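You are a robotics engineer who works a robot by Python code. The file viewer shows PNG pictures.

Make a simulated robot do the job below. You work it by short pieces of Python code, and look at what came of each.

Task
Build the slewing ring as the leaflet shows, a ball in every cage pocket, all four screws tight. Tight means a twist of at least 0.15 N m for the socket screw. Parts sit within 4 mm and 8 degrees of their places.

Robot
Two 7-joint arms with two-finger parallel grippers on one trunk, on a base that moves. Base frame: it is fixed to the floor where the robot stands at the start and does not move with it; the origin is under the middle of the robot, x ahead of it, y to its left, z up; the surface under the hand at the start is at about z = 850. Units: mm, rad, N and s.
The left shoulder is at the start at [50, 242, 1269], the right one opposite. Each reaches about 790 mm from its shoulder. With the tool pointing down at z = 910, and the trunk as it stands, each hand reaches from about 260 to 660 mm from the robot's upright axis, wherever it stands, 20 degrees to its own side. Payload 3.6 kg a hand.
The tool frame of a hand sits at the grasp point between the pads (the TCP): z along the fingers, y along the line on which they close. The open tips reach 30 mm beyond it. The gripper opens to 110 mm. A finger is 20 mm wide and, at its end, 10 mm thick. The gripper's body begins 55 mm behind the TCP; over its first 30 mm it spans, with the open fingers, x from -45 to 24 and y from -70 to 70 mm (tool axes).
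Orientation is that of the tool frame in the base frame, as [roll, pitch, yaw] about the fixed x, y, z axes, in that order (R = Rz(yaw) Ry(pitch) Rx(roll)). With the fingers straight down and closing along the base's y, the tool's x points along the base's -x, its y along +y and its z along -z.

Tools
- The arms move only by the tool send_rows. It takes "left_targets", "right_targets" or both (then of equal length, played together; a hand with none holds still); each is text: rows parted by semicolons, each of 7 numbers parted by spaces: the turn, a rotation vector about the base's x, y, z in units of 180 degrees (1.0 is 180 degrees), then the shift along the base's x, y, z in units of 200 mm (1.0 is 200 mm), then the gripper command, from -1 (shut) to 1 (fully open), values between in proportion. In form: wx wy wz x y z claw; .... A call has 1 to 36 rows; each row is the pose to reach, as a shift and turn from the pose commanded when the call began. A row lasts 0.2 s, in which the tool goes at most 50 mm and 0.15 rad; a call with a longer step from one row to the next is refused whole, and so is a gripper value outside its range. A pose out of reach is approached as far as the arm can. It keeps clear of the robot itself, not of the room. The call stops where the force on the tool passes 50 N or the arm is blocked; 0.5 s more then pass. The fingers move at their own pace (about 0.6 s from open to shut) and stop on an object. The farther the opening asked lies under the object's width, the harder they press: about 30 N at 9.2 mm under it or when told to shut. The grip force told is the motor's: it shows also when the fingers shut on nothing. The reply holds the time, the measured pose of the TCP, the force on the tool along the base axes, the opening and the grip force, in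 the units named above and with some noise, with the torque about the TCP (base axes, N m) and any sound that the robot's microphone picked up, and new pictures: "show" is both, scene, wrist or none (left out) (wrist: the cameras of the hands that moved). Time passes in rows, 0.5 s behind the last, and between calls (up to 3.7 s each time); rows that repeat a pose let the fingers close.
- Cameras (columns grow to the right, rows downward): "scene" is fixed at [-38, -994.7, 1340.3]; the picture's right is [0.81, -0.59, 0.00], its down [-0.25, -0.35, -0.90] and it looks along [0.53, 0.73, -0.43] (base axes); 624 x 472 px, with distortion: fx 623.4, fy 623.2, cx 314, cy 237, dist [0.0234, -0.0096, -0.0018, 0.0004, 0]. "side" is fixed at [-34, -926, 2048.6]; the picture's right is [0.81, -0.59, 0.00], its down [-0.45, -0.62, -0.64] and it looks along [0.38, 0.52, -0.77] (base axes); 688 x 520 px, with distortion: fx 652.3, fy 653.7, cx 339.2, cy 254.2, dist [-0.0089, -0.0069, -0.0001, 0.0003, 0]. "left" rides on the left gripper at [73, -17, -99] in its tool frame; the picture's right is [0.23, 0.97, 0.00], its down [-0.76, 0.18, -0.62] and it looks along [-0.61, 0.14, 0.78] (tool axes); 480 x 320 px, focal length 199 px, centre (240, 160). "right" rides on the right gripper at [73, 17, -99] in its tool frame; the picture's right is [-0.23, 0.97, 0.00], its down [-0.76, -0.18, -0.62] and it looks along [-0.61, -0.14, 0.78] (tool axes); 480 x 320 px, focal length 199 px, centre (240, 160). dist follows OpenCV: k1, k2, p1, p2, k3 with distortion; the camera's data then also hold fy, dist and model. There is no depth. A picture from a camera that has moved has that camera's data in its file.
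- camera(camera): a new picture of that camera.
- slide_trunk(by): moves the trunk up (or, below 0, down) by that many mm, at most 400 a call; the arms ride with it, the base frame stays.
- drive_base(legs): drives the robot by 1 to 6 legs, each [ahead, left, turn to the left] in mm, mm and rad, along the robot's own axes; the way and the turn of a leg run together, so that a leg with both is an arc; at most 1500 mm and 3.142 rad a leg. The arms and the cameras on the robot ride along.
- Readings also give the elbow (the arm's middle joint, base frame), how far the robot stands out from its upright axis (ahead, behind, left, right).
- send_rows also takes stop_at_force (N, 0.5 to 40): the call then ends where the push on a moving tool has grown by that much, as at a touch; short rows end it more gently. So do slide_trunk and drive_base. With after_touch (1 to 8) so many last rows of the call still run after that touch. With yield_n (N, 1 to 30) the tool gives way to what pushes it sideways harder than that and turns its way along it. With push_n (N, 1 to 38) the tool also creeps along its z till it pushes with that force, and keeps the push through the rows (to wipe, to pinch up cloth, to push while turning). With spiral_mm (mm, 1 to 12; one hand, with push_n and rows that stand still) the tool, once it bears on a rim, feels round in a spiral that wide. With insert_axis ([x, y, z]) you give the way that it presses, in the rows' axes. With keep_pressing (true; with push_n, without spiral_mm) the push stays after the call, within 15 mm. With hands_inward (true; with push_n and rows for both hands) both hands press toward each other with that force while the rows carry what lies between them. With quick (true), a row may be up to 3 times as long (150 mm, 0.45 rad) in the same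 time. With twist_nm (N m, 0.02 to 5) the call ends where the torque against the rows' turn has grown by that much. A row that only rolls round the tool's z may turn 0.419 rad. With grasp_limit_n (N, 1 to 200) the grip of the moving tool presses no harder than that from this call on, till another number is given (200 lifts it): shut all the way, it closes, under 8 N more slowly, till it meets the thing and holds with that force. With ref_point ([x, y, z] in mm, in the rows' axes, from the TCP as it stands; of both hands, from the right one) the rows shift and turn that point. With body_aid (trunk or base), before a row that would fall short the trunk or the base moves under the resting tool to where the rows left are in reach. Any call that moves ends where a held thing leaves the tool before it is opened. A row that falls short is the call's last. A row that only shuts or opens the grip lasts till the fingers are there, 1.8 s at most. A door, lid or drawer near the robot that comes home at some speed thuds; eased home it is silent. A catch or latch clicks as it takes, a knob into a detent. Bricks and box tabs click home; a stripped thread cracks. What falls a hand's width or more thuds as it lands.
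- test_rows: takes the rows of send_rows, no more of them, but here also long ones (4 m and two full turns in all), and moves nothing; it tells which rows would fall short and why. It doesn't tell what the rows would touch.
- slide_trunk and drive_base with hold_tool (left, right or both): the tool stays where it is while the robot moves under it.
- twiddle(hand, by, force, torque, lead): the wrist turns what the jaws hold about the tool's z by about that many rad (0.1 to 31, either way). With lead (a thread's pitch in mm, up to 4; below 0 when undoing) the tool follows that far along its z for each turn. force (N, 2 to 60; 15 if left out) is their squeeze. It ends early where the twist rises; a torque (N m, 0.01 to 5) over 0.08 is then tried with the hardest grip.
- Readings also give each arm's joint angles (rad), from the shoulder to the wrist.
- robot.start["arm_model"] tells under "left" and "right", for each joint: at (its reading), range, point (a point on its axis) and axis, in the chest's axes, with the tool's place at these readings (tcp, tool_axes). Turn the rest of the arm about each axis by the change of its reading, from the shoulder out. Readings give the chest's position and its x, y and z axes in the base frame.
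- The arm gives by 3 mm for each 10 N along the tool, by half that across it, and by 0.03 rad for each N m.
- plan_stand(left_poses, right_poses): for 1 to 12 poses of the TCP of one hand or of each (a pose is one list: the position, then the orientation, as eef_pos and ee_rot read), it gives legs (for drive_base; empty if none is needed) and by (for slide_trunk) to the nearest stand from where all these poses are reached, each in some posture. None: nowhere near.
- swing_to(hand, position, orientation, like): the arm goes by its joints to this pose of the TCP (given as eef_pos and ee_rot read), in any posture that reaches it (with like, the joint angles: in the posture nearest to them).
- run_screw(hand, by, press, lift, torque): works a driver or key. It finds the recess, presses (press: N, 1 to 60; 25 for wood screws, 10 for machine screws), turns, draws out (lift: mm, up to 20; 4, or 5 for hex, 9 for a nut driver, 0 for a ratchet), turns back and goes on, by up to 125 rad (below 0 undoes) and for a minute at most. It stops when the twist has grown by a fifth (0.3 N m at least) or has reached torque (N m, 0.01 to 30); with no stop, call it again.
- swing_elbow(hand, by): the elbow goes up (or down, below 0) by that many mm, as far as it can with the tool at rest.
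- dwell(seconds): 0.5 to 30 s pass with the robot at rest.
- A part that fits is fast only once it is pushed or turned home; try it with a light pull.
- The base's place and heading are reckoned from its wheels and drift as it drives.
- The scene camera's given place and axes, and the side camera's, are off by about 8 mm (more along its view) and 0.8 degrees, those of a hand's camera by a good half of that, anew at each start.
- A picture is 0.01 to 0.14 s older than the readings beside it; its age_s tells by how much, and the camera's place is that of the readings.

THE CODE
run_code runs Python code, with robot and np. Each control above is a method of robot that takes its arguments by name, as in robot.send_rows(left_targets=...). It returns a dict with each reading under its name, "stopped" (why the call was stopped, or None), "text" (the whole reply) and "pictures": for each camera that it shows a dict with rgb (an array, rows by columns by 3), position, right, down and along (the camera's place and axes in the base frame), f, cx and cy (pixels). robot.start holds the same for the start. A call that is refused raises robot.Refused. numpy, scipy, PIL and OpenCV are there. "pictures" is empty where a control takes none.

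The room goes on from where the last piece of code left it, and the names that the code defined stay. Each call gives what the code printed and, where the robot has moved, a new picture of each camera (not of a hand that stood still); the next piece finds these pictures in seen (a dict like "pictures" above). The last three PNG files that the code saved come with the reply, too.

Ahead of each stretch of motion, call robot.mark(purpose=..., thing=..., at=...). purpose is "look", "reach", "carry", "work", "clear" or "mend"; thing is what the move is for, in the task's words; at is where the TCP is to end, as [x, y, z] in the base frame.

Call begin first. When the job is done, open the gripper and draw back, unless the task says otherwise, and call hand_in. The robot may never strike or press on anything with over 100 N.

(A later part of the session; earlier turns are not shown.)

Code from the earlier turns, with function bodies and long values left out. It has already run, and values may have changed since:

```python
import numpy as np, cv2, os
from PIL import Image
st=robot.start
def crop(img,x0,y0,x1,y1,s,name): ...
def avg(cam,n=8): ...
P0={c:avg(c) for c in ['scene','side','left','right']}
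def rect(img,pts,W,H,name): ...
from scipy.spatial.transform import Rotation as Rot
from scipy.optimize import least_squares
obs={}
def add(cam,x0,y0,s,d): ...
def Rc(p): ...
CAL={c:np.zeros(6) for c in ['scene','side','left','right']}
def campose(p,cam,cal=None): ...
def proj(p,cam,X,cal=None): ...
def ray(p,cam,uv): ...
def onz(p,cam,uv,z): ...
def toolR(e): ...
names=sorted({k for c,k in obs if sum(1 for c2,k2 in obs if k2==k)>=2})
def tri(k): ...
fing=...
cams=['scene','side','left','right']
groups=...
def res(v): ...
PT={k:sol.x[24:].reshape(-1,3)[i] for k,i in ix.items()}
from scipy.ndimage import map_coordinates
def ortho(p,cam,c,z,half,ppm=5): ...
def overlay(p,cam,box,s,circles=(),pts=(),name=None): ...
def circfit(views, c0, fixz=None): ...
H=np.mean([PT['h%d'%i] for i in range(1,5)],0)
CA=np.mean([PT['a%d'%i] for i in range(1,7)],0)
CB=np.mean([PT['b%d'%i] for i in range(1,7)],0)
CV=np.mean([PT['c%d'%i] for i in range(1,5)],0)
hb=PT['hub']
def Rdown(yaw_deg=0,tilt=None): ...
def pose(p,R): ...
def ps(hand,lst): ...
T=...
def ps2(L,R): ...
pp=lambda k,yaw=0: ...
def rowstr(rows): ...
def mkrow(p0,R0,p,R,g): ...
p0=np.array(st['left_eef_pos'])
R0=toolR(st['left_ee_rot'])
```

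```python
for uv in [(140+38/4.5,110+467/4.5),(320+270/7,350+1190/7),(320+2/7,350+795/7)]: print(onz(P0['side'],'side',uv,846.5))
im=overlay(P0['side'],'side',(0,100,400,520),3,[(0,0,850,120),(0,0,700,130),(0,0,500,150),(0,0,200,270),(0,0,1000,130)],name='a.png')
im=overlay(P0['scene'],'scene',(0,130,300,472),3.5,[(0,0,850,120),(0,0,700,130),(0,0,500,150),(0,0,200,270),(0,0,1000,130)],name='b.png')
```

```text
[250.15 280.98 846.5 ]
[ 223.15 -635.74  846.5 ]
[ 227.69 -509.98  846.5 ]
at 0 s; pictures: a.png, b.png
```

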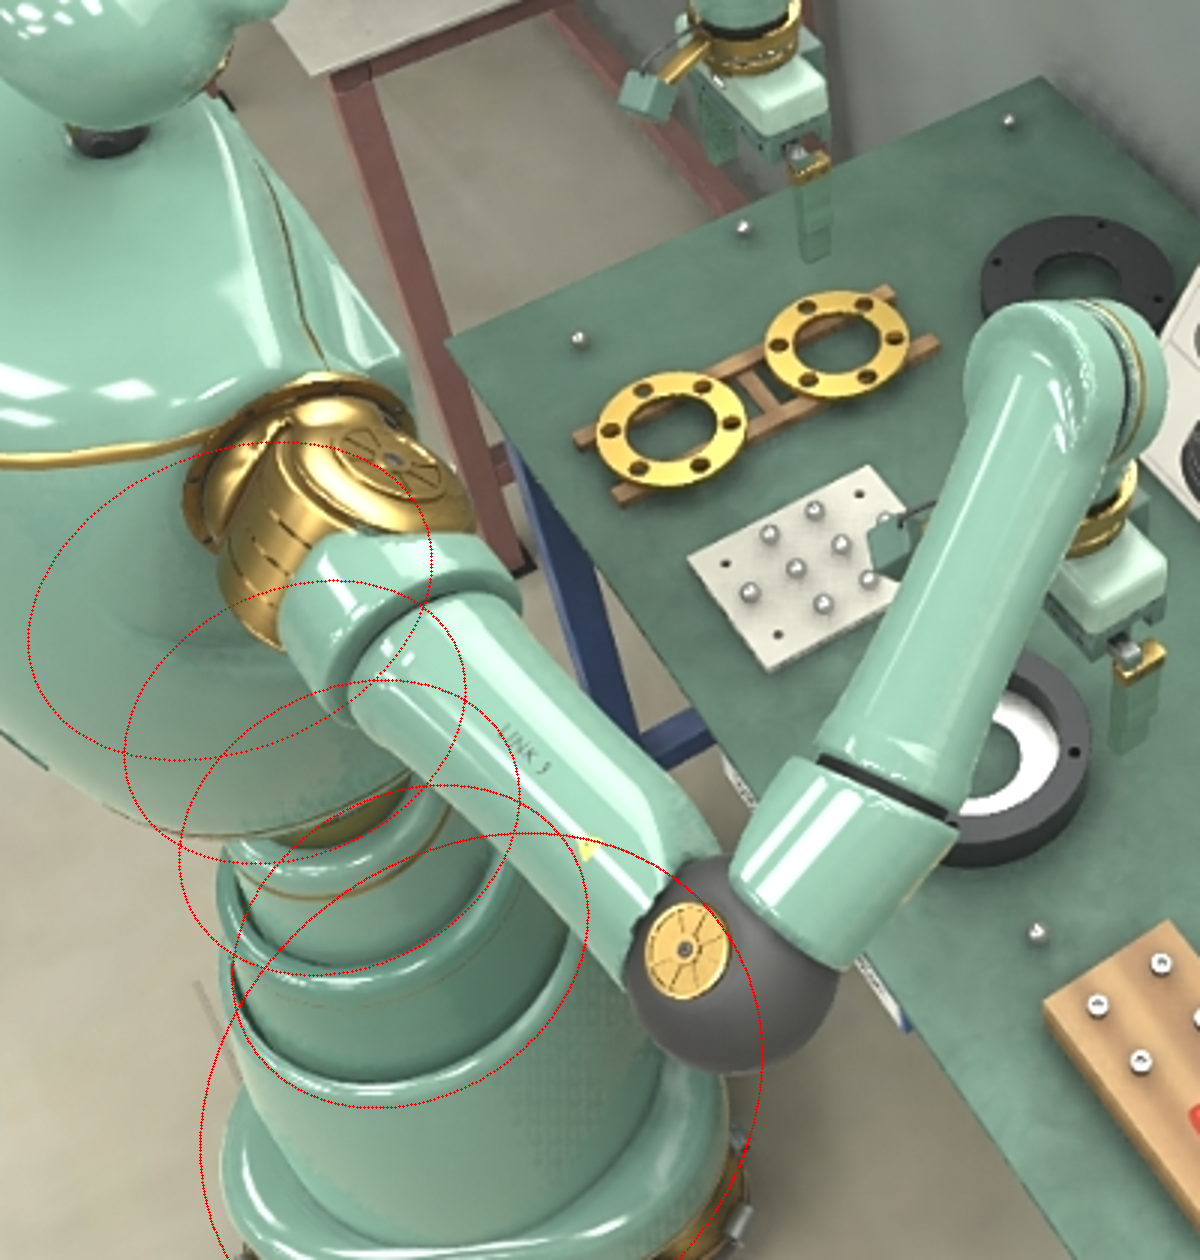

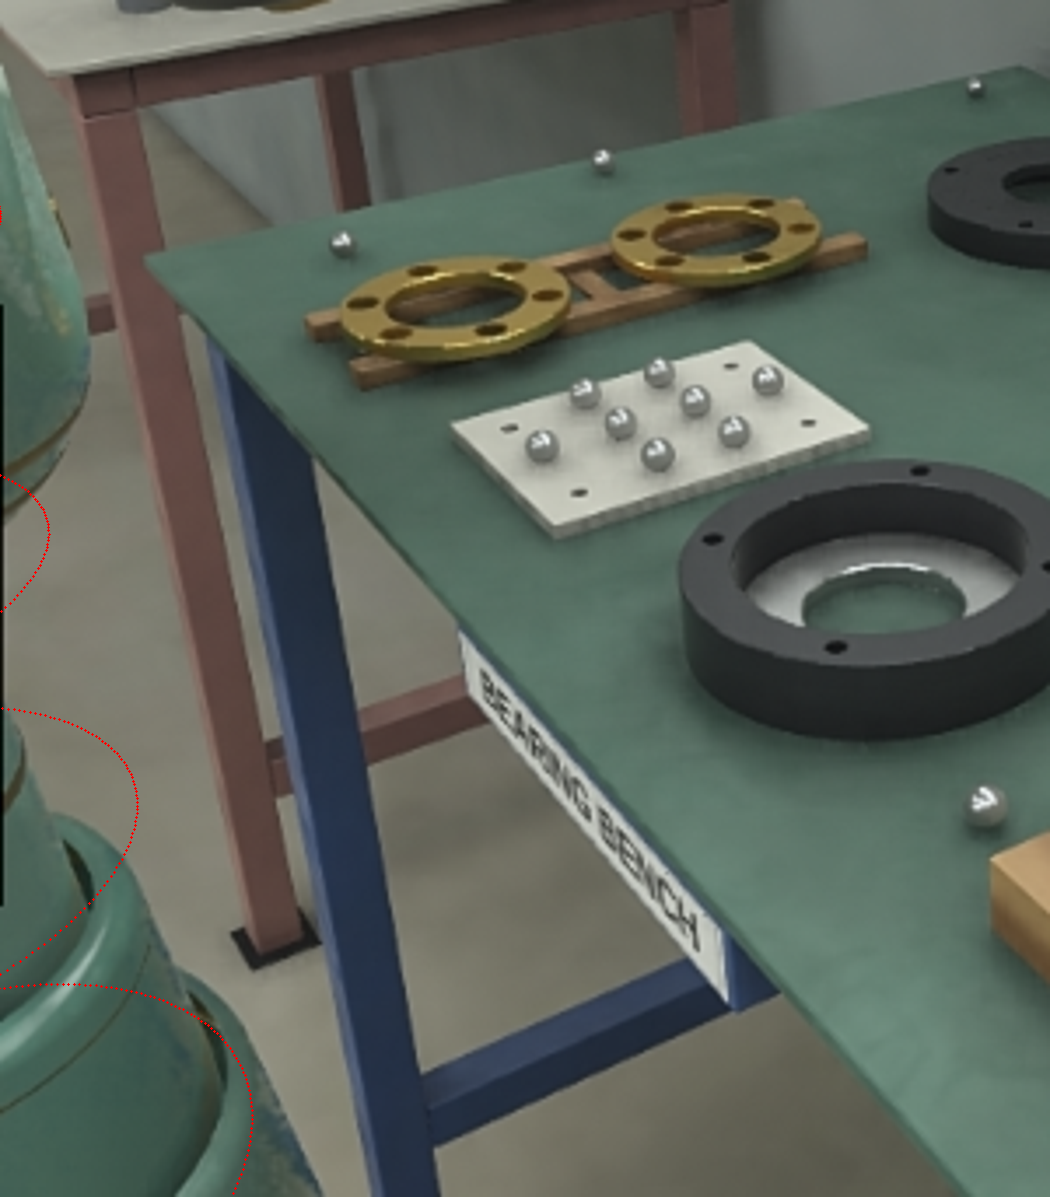

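```python
S=dict(st)
LOG=[]
def cur(h): return np.array(S[h+'_eef_pos'],float),toolR(S[h+'_ee_rot'])
GAP={'left':110.,'right':110.}
def yawof(R): return float(np.degrees(np.arctan2(-R[1,0],-R[0,0])))
def dense(h,wps,start=None):
    # wps: (pos,R or yaw,gap or None,blend)
    p0,R0=cur(h) if start is None else start
    P=[np.r_[p0,0,0,0,GAP[h]]];B=[0]
    for w in wps:
        p,R,g=w[:3]
        if np.isscalar(R): R=Rdown(R)
        rv=P[-1][3:6] if R is None else Rot.from_matrix(R@R0.T).as_rotvec()
        P.append(np.r_[p,rv,P[-1][6] if g is None else g]);B.append(w[3] if len(w)>3 else 0)
    P=np.array(P);out=[P[0]];last=P[0]
    for i in range(1,len(P)):
        if i<len(P)-1 and B[i]>0:
            l1=max(np.linalg.norm(P[i,:3]-P[i-1,:3]),1e-6);l2=max(np.linalg.norm(P[i+1,:3]-P[i,:3]),1e-6)
            f1=min(B[i]/l1,1. if i==1 else .5);f2=min(B[i]/l2,1. if i==len(P)-2 else .5)
            a=P[i]+(P[i-1]-P[i])*f1;b=P[i]+(P[i+1]-P[i])*f2
            out+=[last+(a-last)*t for t in np.linspace(0,1,40)[1:]]
            out+=[(1-t)**2*a+2*t*(1-t)*P[i]+t*t*b for t in np.linspace(0,1,40)[1:]];last=b
        else:
            out+=[last+(P[i]-last)*t for t in np.linspace(0,1,40)[1:]];last=P[i]
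    return p0,R0,np.array(out)
def plan(h,wps,v=42,w=.125,n=None,ramp=2.0,start=None):
    p0,R0,D=dense(h,wps,start)
    d=np.diff(D,axis=0)
    ds=np.maximum(np.linalg.norm(d[:,:3],axis=1)/v,np.linalg.norm(d[:,3:6],axis=1)/w)+1e-9
    s=np.r_[0,np.cumsum(ds)];L=s[-1]
    N=max(2,int(np.ceil(L+ramp if L>ramp else 2*np.sqrt(L*ramp))))
    if n: N=max(N,n)
    t=(np.arange(200*N)+.5)/200;vel=np.minimum(1,np.minimum(t,N-t)/min(ramp,N/2));c=np.cumsum(vel);c=c[199::200]/c[-1]*L
    Q=np.stack([np.interp(c,s,D[:,j]) for j in range(7)],1)
    return [list(q[3:6]/np.pi)+list((q[:3]-p0)/200)+[float(np.clip(q[6]/55-1,-1,1))] for q in Q]
def test(**k): return robot.test_rows(**{h+'_targets':rowstr(r) for h,r in k.items()})['text']
def brief(r,hs):
    for h in hs:
        p,R=cur(h); tilt=np.degrees(R[:2,2])
        print(h,'t=%.1f'%r['clock'],'pos',p,'yaw %.2f'%yawof(R),'tilt',tilt,'gap',r[h+'_finger_gap'],'grip',r[h+'_grasp_force'],'F',r[h+'_wrist_force'],'M',r[h+'_moment'],'q',r[h+'_joint angles'])
    if r['stopped']: print('STOPPED',r['stopped'])
    t=r['text'].strip().split('\n'); 
    print('   ',[l for l in t if not any(l.startswith(a) for a in ('left_','right_','clock','trunk','robot x','stands','chest'))])
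def send(left=None,right=None,**kw):
    global S
    k={h:r for h,r in (('left',left),('right',right)) if r is not None}
    n=max(len(r) for r in k.values())
    k={h:list(r)+[r[-1]]*(n-len(r)) for h,r in k.items()}
    r=robot.send_rows(**{h+'_targets':rowstr(x) for h,x in k.items()},**kw)
    S=r; LOG.append(r)
    for h in k: GAP[h]=(k[h][-1][6]+1)*55
    brief(r,k); return r
L=plan('left',[((470,250,1080),0,110)])
for y in (0,30,45,60):
    Rr=plan('right',[((350,66,990),y,35,60),((350,66,890),y,35)])
    n=max(len(L),len(Rr)); print(y,len(Rr),test(left=L+[L[-1]]*(n-len(L)),right=Rr))
p0,R0=cur('right')
for y in (-120,-90,-60,-30,0,30,60,90,120):
    print(y,test(right=[mkrow(p0,R0,(372,-320,950),Rdown(0),1),mkrow(p0,R0,(372,-320,890),Rdown(y),1)]))
```

```text
0 18 every row is in reach
30 18 every row is in reach
45 18 every row is in reach
60 18 every row is in reach
-120 right hand would fall short: row 2 (row 2: joint 7 at its end (1 is at the shoulder); short by 12.0 mm and 0.436 rad; another posture of the arm reaches the last pose; with body_aid the robot looks for a place from which the rows are in reach)
-90 every row is in reach
-60 every row is in reach
-30 every row is in reach
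0 every row is in reach
30 every row is in reach
60 every row is in reach
90 every row is in reach
120 every row is in reach
at 0 s; pictures: scene, side
```

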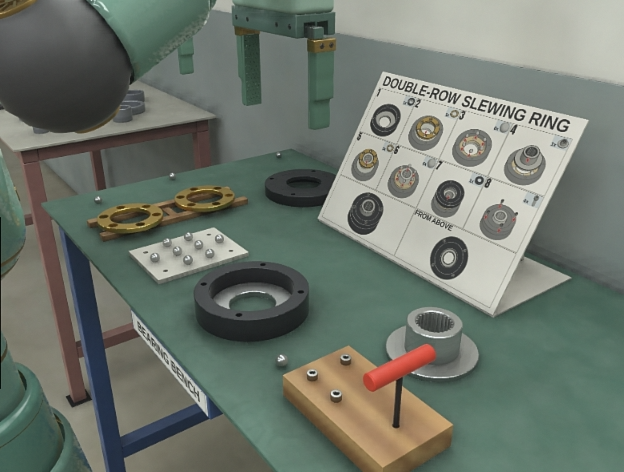

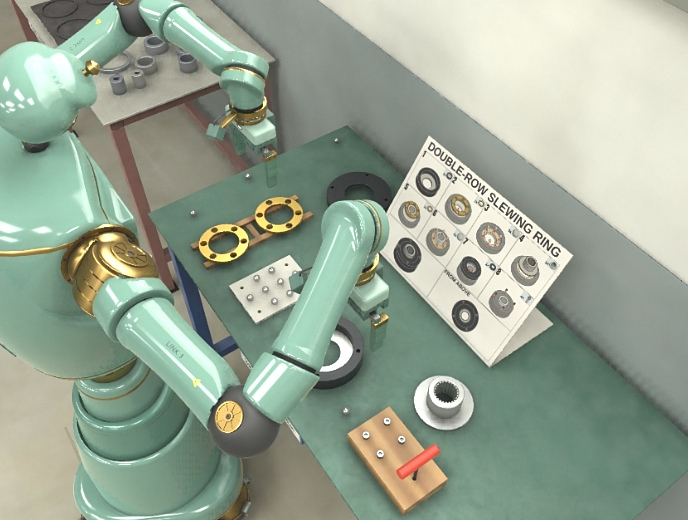

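```python
robot.mark(purpose="reach",thing="first cage",at=[350,66,890])
Rr=plan('right',[((352,-265,1040),12,70)])
L=plan('left',[((490,250,1060),0,110)])
n=max(len(L),len(Rr)); Rr=plan('right',[((352,-265,1040),12,70)],n=n); L=plan('left',[((490,250,1060),0,110)],n=n)
print(test(left=L,right=Rr))
r=send(left=L,right=Rr)
print(r['text'])
VIEWS=[dict(P0[c],cam=c,tag='start',stand=0,gap=110.) for c in cams]
def snap(cam,tag,n=4,stand=0):
    acc=[];ps_=[]
    for i in range(n):
        r=robot.camera(camera=cam); p=r['pictures'][cam]; acc.append(p['rgb'].astype(np.float32)); ps_.append(p)
    q=dict(p); q['f32']=np.mean(acc,0); q['rgb']=np.clip(q['f32']+.5,0,255).astype(np.uint8)
    for k in ('position','right','down','along'): q[k]=np.mean([a[k] for a in ps_],0)
    q['spread']=np.ptp([a['position'] for a in ps_],axis=0)
    q['_R']=Rc(q); q['cam']=cam; q['tag']=tag; q['stand']=stand
    if cam in('left','right'): q['gap']=S[cam+'_finger_gap']; q['tool']=cur(cam)
    VIEWS.append(q); return q
v1=snap('right','overH'); v2=snap('left','wait'); v3=snap('side','s1')
print(v1['spread'],v1['position'],robot.camera(camera='right').keys())
```

```text
every row is in reach
left t=3.0 pos [ 491.8  250.  1059.6] yaw -0.03 tilt [-0.   -0.03] gap 110.0 grip 0.1 F [0.2, 0.5, 0.8] M [0.0, -0.02, 0.0] q [1.92, 0.777, -2.005, 1.693, -1.866, 1.559, -2.747]
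right t=3.0 pos [ 351.9 -264.  1039.6] yaw 11.84 tilt [-0.08 -0.17] gap 69.6 grip 0.0 F [-0.1, 0.2, 0.2] M [0.04, 0.02, -0.01] q [0.827, 0.984, -0.752, 2.274, 2.234, -2.443, 1.796]
    ["left joints allow a turn about the tool's z of: [0.175, -6.283]", "right joints allow a turn about the tool's z of: [1.396, -5.061]"]
clock: 3.0
left_eef_pos: [491.8, 250.0, 1059.6]
left_ee_rot: [-3.141, 0.0, 3.141]
left_wrist_force: [0.2, 0.5, 0.8]
left_moment: [0.0, -0.02, 0.0]
left_finger_gap: 110.0
left_grasp_force: 0.1
left_joint angles: [1.92, 0.777, -2.005, 1.693, -1.866, 1.559, -2.747]
left_elbow: [287.2, 441.5, 1320.7]
right_eef_pos: [351.9, -264.0, 1039.6]
right_ee_rot: [-3.139, -0.002, -2.935]
right_wrist_force: [-0.1, 0.2, 0.2]
right_moment: [0.04, 0.02, -0.01]
right_finger_gap: 69.6
right_grasp_force: 0.0
right_joint angles: [0.827, 0.984, -0.752, 2.274, 2.234, -2.443, 1.796]
right_elbow: [194.2, -489.5, 1142.0]
left joints allow a turn about the tool's z of: [0.175, -6.283]
right joints allow a turn about the tool's z of: [1.396, -5.061]
trunk travel left (down, up): [-384.0, 379.0]
robot x, y, heading: [-0.7, 1.0, 0.005]
stands out: [545.0, 270.0, 517.0, 565.0]
chest position: [30.0, 0.1, 1270.3]
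chest axes: [[0.9965, 0.0001, -0.083], [0.0, 1.0, 0.0], [0.083, 0.0, 0.9965]]
[0. 0. 0.] [ 275.7 -260.6 1138.8] dict_keys(['stopped', 'text', 'taken', 'pictures'])
at 3 s; pictures: scene, right, left, side
```

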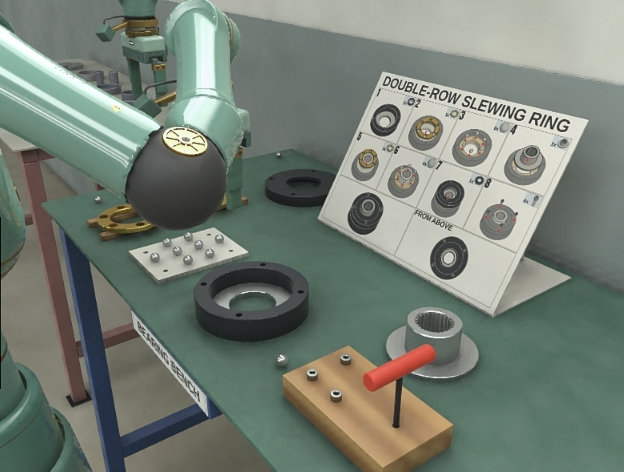

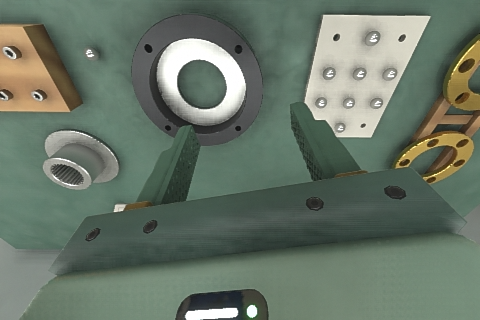

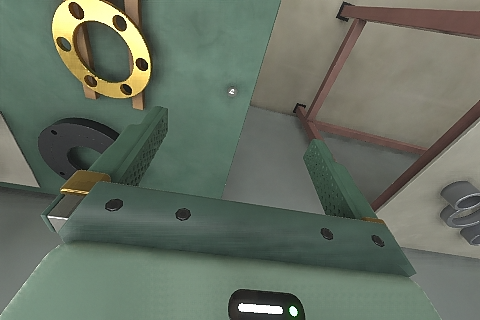

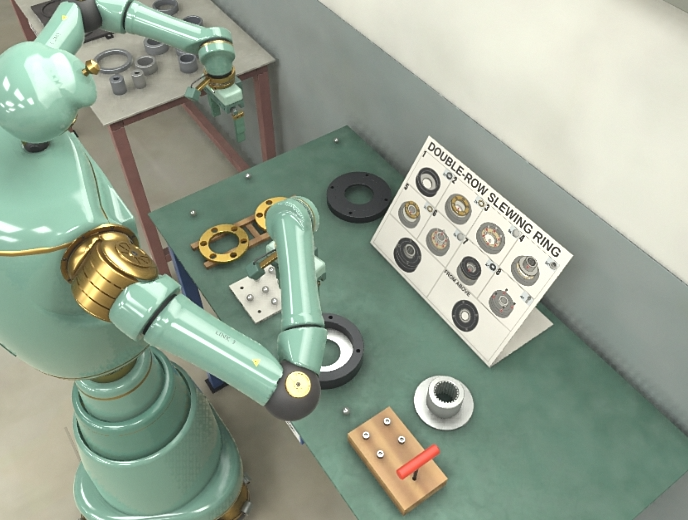

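```python
def holes(c,z,R,a0,n,r): return [(c[0]+R*np.cos(np.radians(a0+360/n*i)),c[1]+R*np.sin(np.radians(a0+360/n*i)),z,r) for i in range(n)]
overlay(v1,'right',(110,0,480,190),4,[(H[0],H[1],882.5,82),(H[0],H[1],882.5,61),(H[0],H[1],856.5,61),(H[0],H[1],856.5,34)]+holes(H,882.5,72,43.5,4,4),[PT[k] for k in names],name='a.png')
overlay(v2,'left',(20,0,260,200),5,[(CB[0],CB[1],867.8,60),(CB[0],CB[1],867.8,36),(CV[0],CV[1],868.8,82),(CV[0],CV[1],868.8,36)]+holes(CB,867.8,48,28.4,6,8.5),[PT[k] for k in names],name='b.png')
```

```text
at 3 s; pictures: a.png, b.png
```

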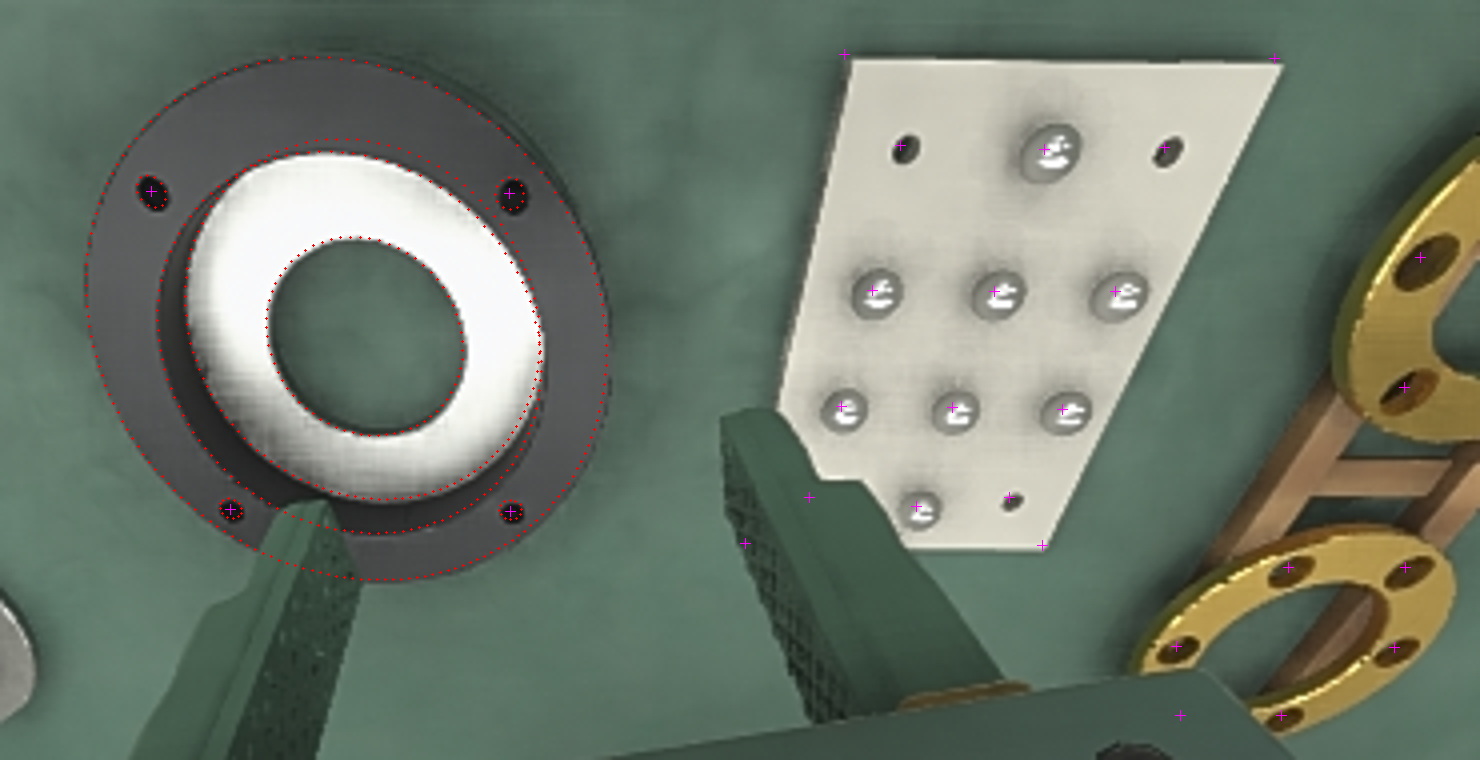

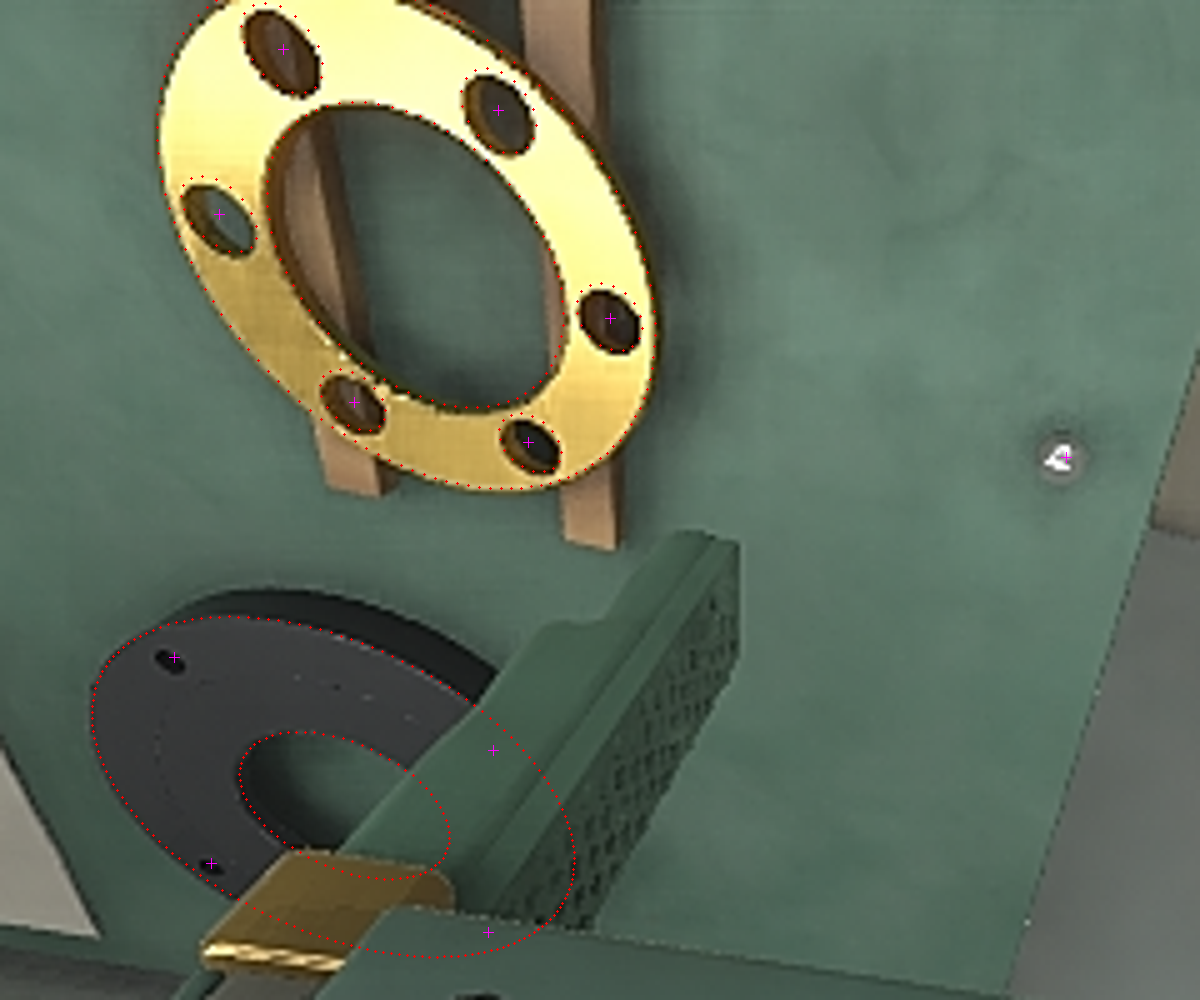

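```python
from scipy.optimize import minimize
from scipy.ndimage import gaussian_filter
def gray(v):
    if '_g' not in v: v['_g']=np.ascontiguousarray(v['f32'].mean(2))
    return v['_g']
def samp(img,uv,order=1): return map_coordinates(img,[uv[...,1]-.5,uv[...,0]-.5],order=order,mode='nearest')
def ringpts(v,c,r,n=48,sphere=False,a=None):
    a=np.linspace(0,2*np.pi,n,endpoint=False) if a is None else a
    c=np.array(c,float)
    if sphere:
        R,t=campose(v,v['cam']); d=c-t; D=np.linalg.norm(d); d/=D
        e1=np.cross(d,[0.3,0.2,1.]);e1/=np.linalg.norm(e1);e2=np.cross(d,e1)
    else: e1,e2=np.array([1.,0,0]),np.array([0,1.,0])
    E=np.cos(a)[:,None]*e1+np.sin(a)[:,None]*e2
    uv=proj(v,v['cam'],c+r*E); 
    Tn=-np.sin(a)[:,None]*e1+np.cos(a)[:,None]*e2
    tg=proj(v,v['cam'],c+r*E+.01*Tn)-uv; nr=np.stack([tg[:,1],-tg[:,0]],1); nr/=np.linalg.norm(nr,axis=1)[:,None]
    o=proj(v,v['cam'],c+(r+.01)*E)-uv; nr*=np.sign((nr*o).sum(1))[:,None]
    return uv,nr
def findring(v,c,r,sphere=False,search=3,pol=1):
    # returns image place of the centre; pol=1: darker inside
    uv,nr=ringpts(v,c,r,32,sphere); c0=proj(v,v['cam'],np.array(c,float)); g=gray(v)
    def sc(x):
        q=c0+(uv-c0)*x[2]+x[:2]
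        d=samp(g,q+.6*nr)-samp(g,q-.6*nr)
        d=d*pol if pol else np.abs(d)
        return -np.mean(np.sign(d)*np.sqrt(np.abs(d)+1))
    best=min(((sc(np.array([a,b,1.])),a,b) for a in np.arange(-search,search+.1,.5) for b in np.arange(-search,search+.1,.5)))
    o=minimize(sc,[best[1],best[2],1.],method='Nelder-Mead',options=dict(initial_simplex=np.array([best[1],best[2],1.])+np.vstack([np.zeros(3),np.diag([.4,.4,.05])]),xatol=.01,fatol=.001))
    return c0+o.x[:2],o.x,-o.fun
RAD={'h':4.,'a':8.2,'b':8.2,'c':4.5}
def autoobs(v,ks,search=3,show=True):
    v.setdefault('obs',{})
    for k in ks:
        sph=k[0] in 'TL'; r=8 if sph else (3.3 if k.startswith('th') else RAD[k[0]])
        uv,x,s=findring(v,PT[k],r,sph,search,pol=(0 if k[0]=='L' else 1))
        v['obs'][k]=uv
        if show: print(k,x,round(s,1),end=' | ')
    if show: print()
for v in VIEWS[:4]:
    v['obs']={k:uv for (c,k),uv in obs.items() if c==v['cam'] and k in PT}
    if v['cam'] in('left','right'): v['tool']=(np.array(st[v['cam']+'_eef_pos']),toolR(st[v['cam']+'_ee_rot']))
for v in VIEWS[:4]:
    print(v['cam']); autoobs(v,[k for k in v['obs'] if (k[0] in 'habc' and k[1].isdigit()) or k.startswith('th') or k[0]=='T'],1)
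autoobs(v1,'h1 h2 h3 h4 th4 th1 th2 Ta Tb Tc Td Te Tf Tg Th a5 a4 b6 b1 b5 b2'.split())
autoobs(v2,'b1 b2 b3 b4 b5 b6 c4 c3'.split())
v1['obs'].update({k:np.array([110+u/4,w/4]) for k,(u,w) in dict(tc4=(853,59),tc1=(1285,64),tc2=(1047,550)).items()})
v2['obs']['L2']=np.array([20+1061/5,459/5])
overlay(v1,'right',(0,20,160,200),6,[],[PT[k] for k in names],name='a.png')
```

```text
scene
Ta [0.19 0.3  1.01] 6.2 | Tb [0.54 2.57 0.62] 4.9 | Tc [0.11 0.11 1.02] 2.9 | Td [0.31 0.23 1.04] 5.5 | Te [0.19 0.1  1.02] 6.1 | Tf [0.07 0.23 1.01] 6.9 | Tg [0.16 0.09 1.03] 6.5 | Th [0.17 0.28 1.  ] 6.2 | th1 [-0.06  0.16  1.24] 8.5 | th2 [-0.15  0.12  0.99] 8.8 | th3 [-0.11  0.07  1.08] 9.1 | th4 [0.01 0.09 1.11] 9.1 | a1 [-0.04  0.24  0.98] 7.1 | a2 [0.23 0.39 0.92] 7.8 | a3 [-0.14  0.24  0.95] 7.3 | a4 [0.12 0.22 0.99] 7.3 | a5 [0.34 0.36 0.94] 7.9 | a6 [-0.15  0.34  0.91] 6.5 | b1 [0.09 0.25 0.91] 7.0 | b2 [0.33 0.4  0.94] 6.8 | b3 [0.14 0.24 0.91] 7.2 | b4 [0.12 0.35 0.94] 6.2 | b5 [0.26 0.31 0.92] 7.3 | b6 [-0.08  0.34  0.93] 6.6 | h1 [0.01 0.16 1.01] 6.2 | h2 [-0.22  0.4   1.06] 6.0 | h3 [0.08 0.39 1.09] 6.2 | h4 [0.12 0.31 1.06] 6.6 | c1 [ 0.03 -0.13  0.95] 5.2 | c2 [0.14 0.32 0.99] 4.1 | c4 [0.02 0.24 0.94] 5.3 | 
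side
Ta [0.18 0.03 1.04] 6.8 | Tb [0.2  0.29 1.03] 6.8 | Tc [0.08 0.23 1.04] 7.2 | Td [0.17 0.16 1.03] 6.8 | Te [0.17 0.03 1.05] 6.5 | Tg [0.03 0.15 1.03] 6.7 | Th [0.05 0.31 1.02] 5.1 | th1 [0.26 0.36 0.97] 10.6 | th2 [0.11 0.3  1.12] 10.9 | th4 [0.08 0.03 1.09] 10.3 | a1 [0.05 0.16 0.99] 10.5 | a2 [0.17 0.4  0.97] 9.4 | a3 [0.04 0.18 0.92] 10.5 | a4 [0.19 0.25 0.91] 10.8 | a5 [0.12 0.35 0.95] 11.0 | a6 [0.11 0.38 0.94] 10.1 | b1 [0.32 0.13 0.96] 10.5 | b2 [0.03 0.17 0.98] 9.6 | b3 [-0.05 -0.11  0.96] 8.8 | b4 [-0.04  0.36  0.95] 9.2 | b5 [0.1  0.26 0.96] 10.1 | b6 [0.25 0.2  0.97] 10.2 | h3 [-0.01 -0.03  1.03] 7.6 | c1 [0.04 0.1  0.85] 5.2 | c2 [-0.03  0.56  0.64] 4.8 | c3 [-0.01  0.19  0.84] 4.8 | 
left
Tg [0.19 0.39 1.02] 4.4 | Td [0.07 0.42 1.  ] 6.2 | Tb [0.05 0.59 0.99] 6.6 | Th [0.21 0.59 0.99] 8.3 | Te [0.2  0.69 1.  ] 7.2 | Tc [0.25 0.3  1.  ] 7.5 | Tf [0.23 0.47 0.99] 7.4 | th2 [0.01 0.36 1.17] 13.3 | th3 [0.05 0.05 1.17] 12.1 | a1 [0.14 0.21 1.02] 10.5 | a2 [0.04 0.06 1.03] 11.7 | a3 [0.16 0.46 0.99] 13.2 | a4 [-0.01  0.17  0.99] 12.4 | a5 [0.04 0.35 1.02] 9.5 | b1 [0.09 0.41 0.98] 13.2 | b2 [0.04 0.15 0.99] 12.4 | b3 [0.35 0.32 1.01] 12.1 | b4 [0.11 0.2  0.99] 11.3 | b5 [0.   0.37 0.98] 12.4 | b6 [0.04 0.06 0.97] 13.3 | c4 [-0.06  0.03  0.89] 6.7 | c1 [-0.07  0.04  0.92] 6.2 | c2 [-0.3  -0.11  0.86] 5.5 | c3 [0.08 0.05 0.76] 5.7 | h2 [0.06 0.34 1.09] 8.8 | h3 [0.2  0.42 1.07] 8.6 | 
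right
h1 [0.1  0.5  1.05] 6.9 | h2 [-0.12  0.12  1.04] 7.5 | h3 [-0.04  0.17  1.02] 7.5 | h4 [-0.02  0.28  1.03] 7.3 | Tg [0.03 0.3  1.  ] 6.7 | Td [-0.41  0.64  1.01] 6.0 | Tb [-0.46  0.29  1.04] 4.6 | Th [-0.06  0.5   1.01] 6.9 | Te [-0.22  0.58  1.01] 6.7 | Tc [-0.05  0.37  1.01] 6.9 | Tf [-0.08  0.37  1.02] 7.4 | th2 [0.13 0.28 1.1 ] 10.5 | th3 [0.   0.17 1.13] 10.5 | c4 [0.01 0.13 0.8 ] 5.6 | c1 [0.09 0.21 0.83] 5.6 | 
h1 [1.21 1.14 1.09] 6.3 | h2 [0.41 0.74 1.08] 7.0 | h3 [0.41 0.71 1.09] 6.3 | h4 [0.54 0.76 1.09] 7.4 | th4 [1.46 1.16 1.18] 10.4 | th1 [1.17 1.29 1.2 ] 10.3 | th2 [0.79 1.25 1.12] 10.0 | Ta [1.12 1.35 0.99] 6.0 | Tb [0.66 1.58 1.  ] 6.1 | Tc [0.77 1.22 0.99] 6.8 | Td [0.83 1.19 1.  ] 6.1 | Te [0.67 1.45 0.99] 6.3 | Tf [0.75 1.11 1.  ] 6.5 | Tg [1.21 1.06 1.  ] 6.7 | Th [0.83 1.15 1.  ] 7.0 | a5 [1.24 1.71 1.02] 8.1 | a4 [1.02 1.19 1.02] 6.4 | b6 [0.58 1.27 0.99] 8.7 | b1 [0.75 1.55 1.01] 8.3 | b5 [0.58 1.1  0.99] 8.8 | b2 [0.59 1.38 1.  ] 8.1 | 
b1 [0.06 1.36 1.01] 13.0 | b2 [-0.21  0.93  1.  ] 13.4 | b3 [0.53 1.22 1.02] 11.3 | b4 [-0.35  0.73  1.03] 10.2 | b5 [-0.07  1.28  1.02] 10.6 | b6 [-0.33  1.05  1.01] 13.1 | c4 [-0.78  0.85  1.  ] 6.4 | c3 [-0.06  0.87  0.93] 5.7 |
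at 3 s; pictures: a.png
```

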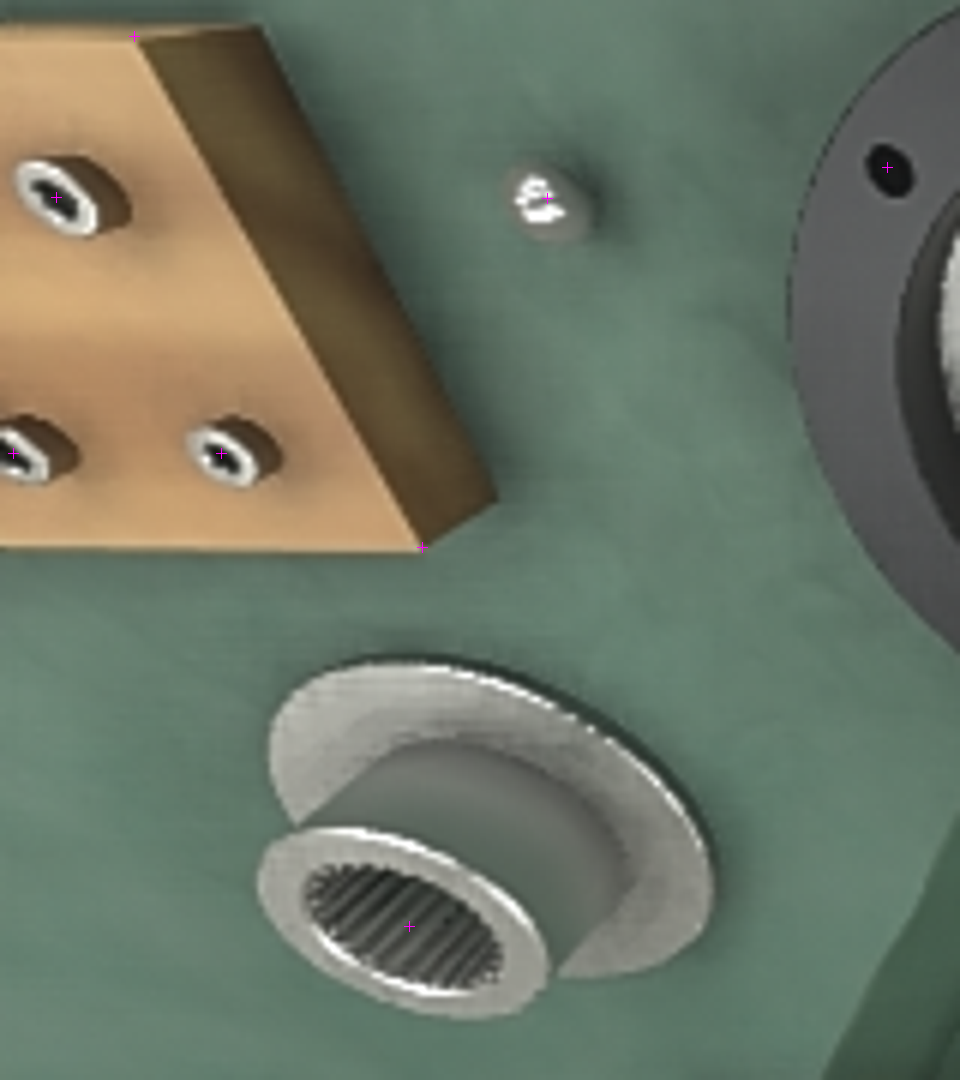

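```python
MB=np.array([.1,.27])
for v in VIEWS[:4]:
    for k in v['obs']:
        auto=(k[0] in 'habc' and k[1].isdigit()) or k.startswith('th') or k[0]=='T'
        if not auto or (v['cam'],k) in (('scene','Tb'),('scene','Tc'),('side','c2')): v['obs'][k]=obs[(v['cam'],k)]+MB
v1['obs'].update({k:np.array([u/6,20+w/6])+MB for k,(u,w) in dict(L4=(551,202),s1=(56,198),s2=(223,455),k1=(137,38),k2=(423,550),hub=(404,925)).items()})
for k in ('tc4','tc1','tc2'): v1['obs'][k]+=MB
v2['obs']['L2']+=MB
FING=[(VIEWS[3] if c=='right' else VIEWS[2],pt,np.array(uv)+MB) for c,pt,uv in fing]
FING+=[(v1,(10,-34.8,30),np.array([110+329/4,502/4])+MB),(v1,(10,34.8,30),np.array([110+721/4,420/4])+MB)]
DRIFT={0:np.zeros(3)}
def bundle(verbose=True):
    global PT
    vs=[v for v in VIEWS if v.get('obs')]
    nm=sorted({k for v in vs for k in v['obs']}); ii={k:i for i,k in enumerate(nm)}
    hv=[v for v in vs if v['cam'] in('left','right')]
    for j,v in enumerate(hv): v['_j']=j
    nP=len(nm)*3
    D=[(v,np.array([ii[k] for k in v['obs']]),np.array(list(v['obs'].values())),np.array([.15 if ((k[0] in 'habcd' and k[1].isdigit()) or k.startswith('th') or k[0]=='T') else .35 for k in v['obs']])) for v in vs]
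    G=[[ii[k] for k in g if k in ii] for g in groups]
    Xp=np.array([PT[k] for k in nm])
    def res(x):
        cal={c:x[6*i:6*i+6] for i,c in enumerate(cams)}; X=x[24:24+nP].reshape(-1,3); E=x[24+nP:].reshape(-1,6); r=[]
        for v,idx,uv,sg in D:
            c=cal[v['cam']]+(E[v['_j']] if v['cam'] in('left','right') else 0)
            r.append(((proj(v,v['cam'],X[idx],c)-uv)/sg[:,None]).ravel())
        for c in cams:
            s=(0.012,6) if c in('scene','side') else (0.006,3.5)
            r+= [cal[c][:3]/s[0],cal[c][3:]/s[1]]
        r+=[(E[:,:3]/.0008).ravel(),(E[:,3:]/.2).ravel()]
        for v,pt,uv in FING:
            W=v['tool'][0]+v['tool'][1]@np.array(pt); r.append((proj(v,v['cam'],W,cal[v['cam']])-uv)/1.2)
        for g in G:
            if len(g)>1: z=X[g,2]; r.append((z-z.mean())/.15)
        r.append(((X-Xp)/30).ravel())
        return np.concatenate(r)
    x0=np.r_[np.concatenate([CAL[c] for c in cams]),Xp.ravel(),np.zeros(6*len(hv))]
    s=least_squares(res,x0,loss='soft_l1',f_scale=1.5,x_scale=np.r_[np.tile([.01]*3+[5]*3,4),np.ones(nP),np.tile([.001]*3+[.3]*3,len(hv))],max_nfev=40)
    for i,c in enumerate(cams): CAL[c]=s.x[6*i:6*i+6]
    for k,i in ii.items(): PT[k]=s.x[24:24+nP].reshape(-1,3)[i]
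    sd=np.sqrt(np.diag(np.linalg.inv(s.jac.T@s.jac)))
    if verbose:
        for i,c in enumerate(cams): print(c,np.degrees(CAL[c][:3]),CAL[c][3:],'sd',np.degrees(sd[6*i:6*i+3]),sd[6*i+3:6*i+6])
        for v,idx,uv,sg in D:
            e=proj(v,v['cam'],np.array([PT[k] for k in v['obs']]))-uv
            print(v['cam'],v['tag'],'mean',e.mean(0),'sd',e.std(0),end=' ')
            if v['cam'] in('left','right'): E=s.x[24+nP:].reshape(-1,6)[v['_j']]; print(np.degrees(E[:3]),E[3:],end='')
            print()
        print('sd h1',sd[24+3*ii['h1']:24+3*ii['h1']+3])
def cen(g,n): return np.mean([PT[g+str(i)] for i in range(1,n+1)],0)
bundle()
H,CA,CB,CV=cen('h',4),cen('a',6),cen('b',6),cen('c',4); print(H,CA,CB,CV,PT['L4'],PT['Ta'])
```

```text
scene [-0.35  1.46  0.68] [-2.08 -3.9   4.44] sd [0.05 0.06 0.06] [1.21 1.04 1.2 ]
side [ 0.04 -0.17 -0.02] [2.44 2.76 1.24] sd [0.08 0.09 0.08] [2.21 2.02 1.66]
left [-0.1  -0.13  0.23] [-1.73 -2.25 -4.59] sd [0.1  0.08 0.08] [0.5  0.6  0.89]
right [-0.05  0.12  0.04] [-3.3   3.02  3.4 ] sd [0.09 0.07 0.08] [0.39 0.46 0.83]
scene start mean [-0.01 -0.01] sd [0.13 0.14] 
side start mean [-0.02 -0.05] sd [0.13 0.18] 
left start mean [-0.01  0.04] sd [0.1  0.18] [-0.01  0.01 -0.02] [ 0.02 -0.   -0.04]
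right start mean [0.3  0.19] sd [0.26 0.25] [-0.    0.03  0.08] [ 0.12  0.18 -0.15]
right overH mean [-0.31 -0.18] sd [0.19 0.2 ] [ 0.   -0.02 -0.07] [-0.09 -0.17  0.14]
left wait mean [ 0.01 -0.16] sd [0.12 0.07] [ 0.01 -0.01  0.03] [-0.02 -0.02  0.03]
sd h1 [0.58 0.42 0.89]
[ 371.85 -319.24  883.48] [350.25  66.75 868.8 ] [507.99  67.27 868.77] [710.94   5.03 870.44] [ 328.18 -454.19  855.47] [ 317.86 -107.45  862.66]
at 3 s; pictures: none, as the robot has not moved
```

```python
robot.mark(purpose="reach",thing="first cage",at=[350,67,891])
Rr=plan('right',[((CA[0],CA[1],965),30,36,60),((CA[0],CA[1],922),30,36)])
print(test(right=Rr))
r=send(right=Rr)
v4=snap('right','overCA')
overlay(v4,'right',(60,0,440,240),3.8,[(CA[0],CA[1],CA[2],60),(CA[0],CA[1],CA[2],36),(CA[0],CA[1],CA[2]-10,36)],[PT[k] for k in names],name='a.png')
```

```text
every row is in reach
right t=5.7 pos [350.5  66.7 923.2] yaw 30.23 tilt [-0.12  0.1 ] gap 35.8 grip 0.1 F [-0.9, 0.2, -0.1] M [0.02, 0.01, 0.01] q [0.862, -0.026, -1.237, 1.609, 1.627, -2.344, 1.716]
    ["right joints allow a turn about the tool's z of: [1.222, -4.712]"]
at 6 s; pictures: scene, right, side, a.png
```

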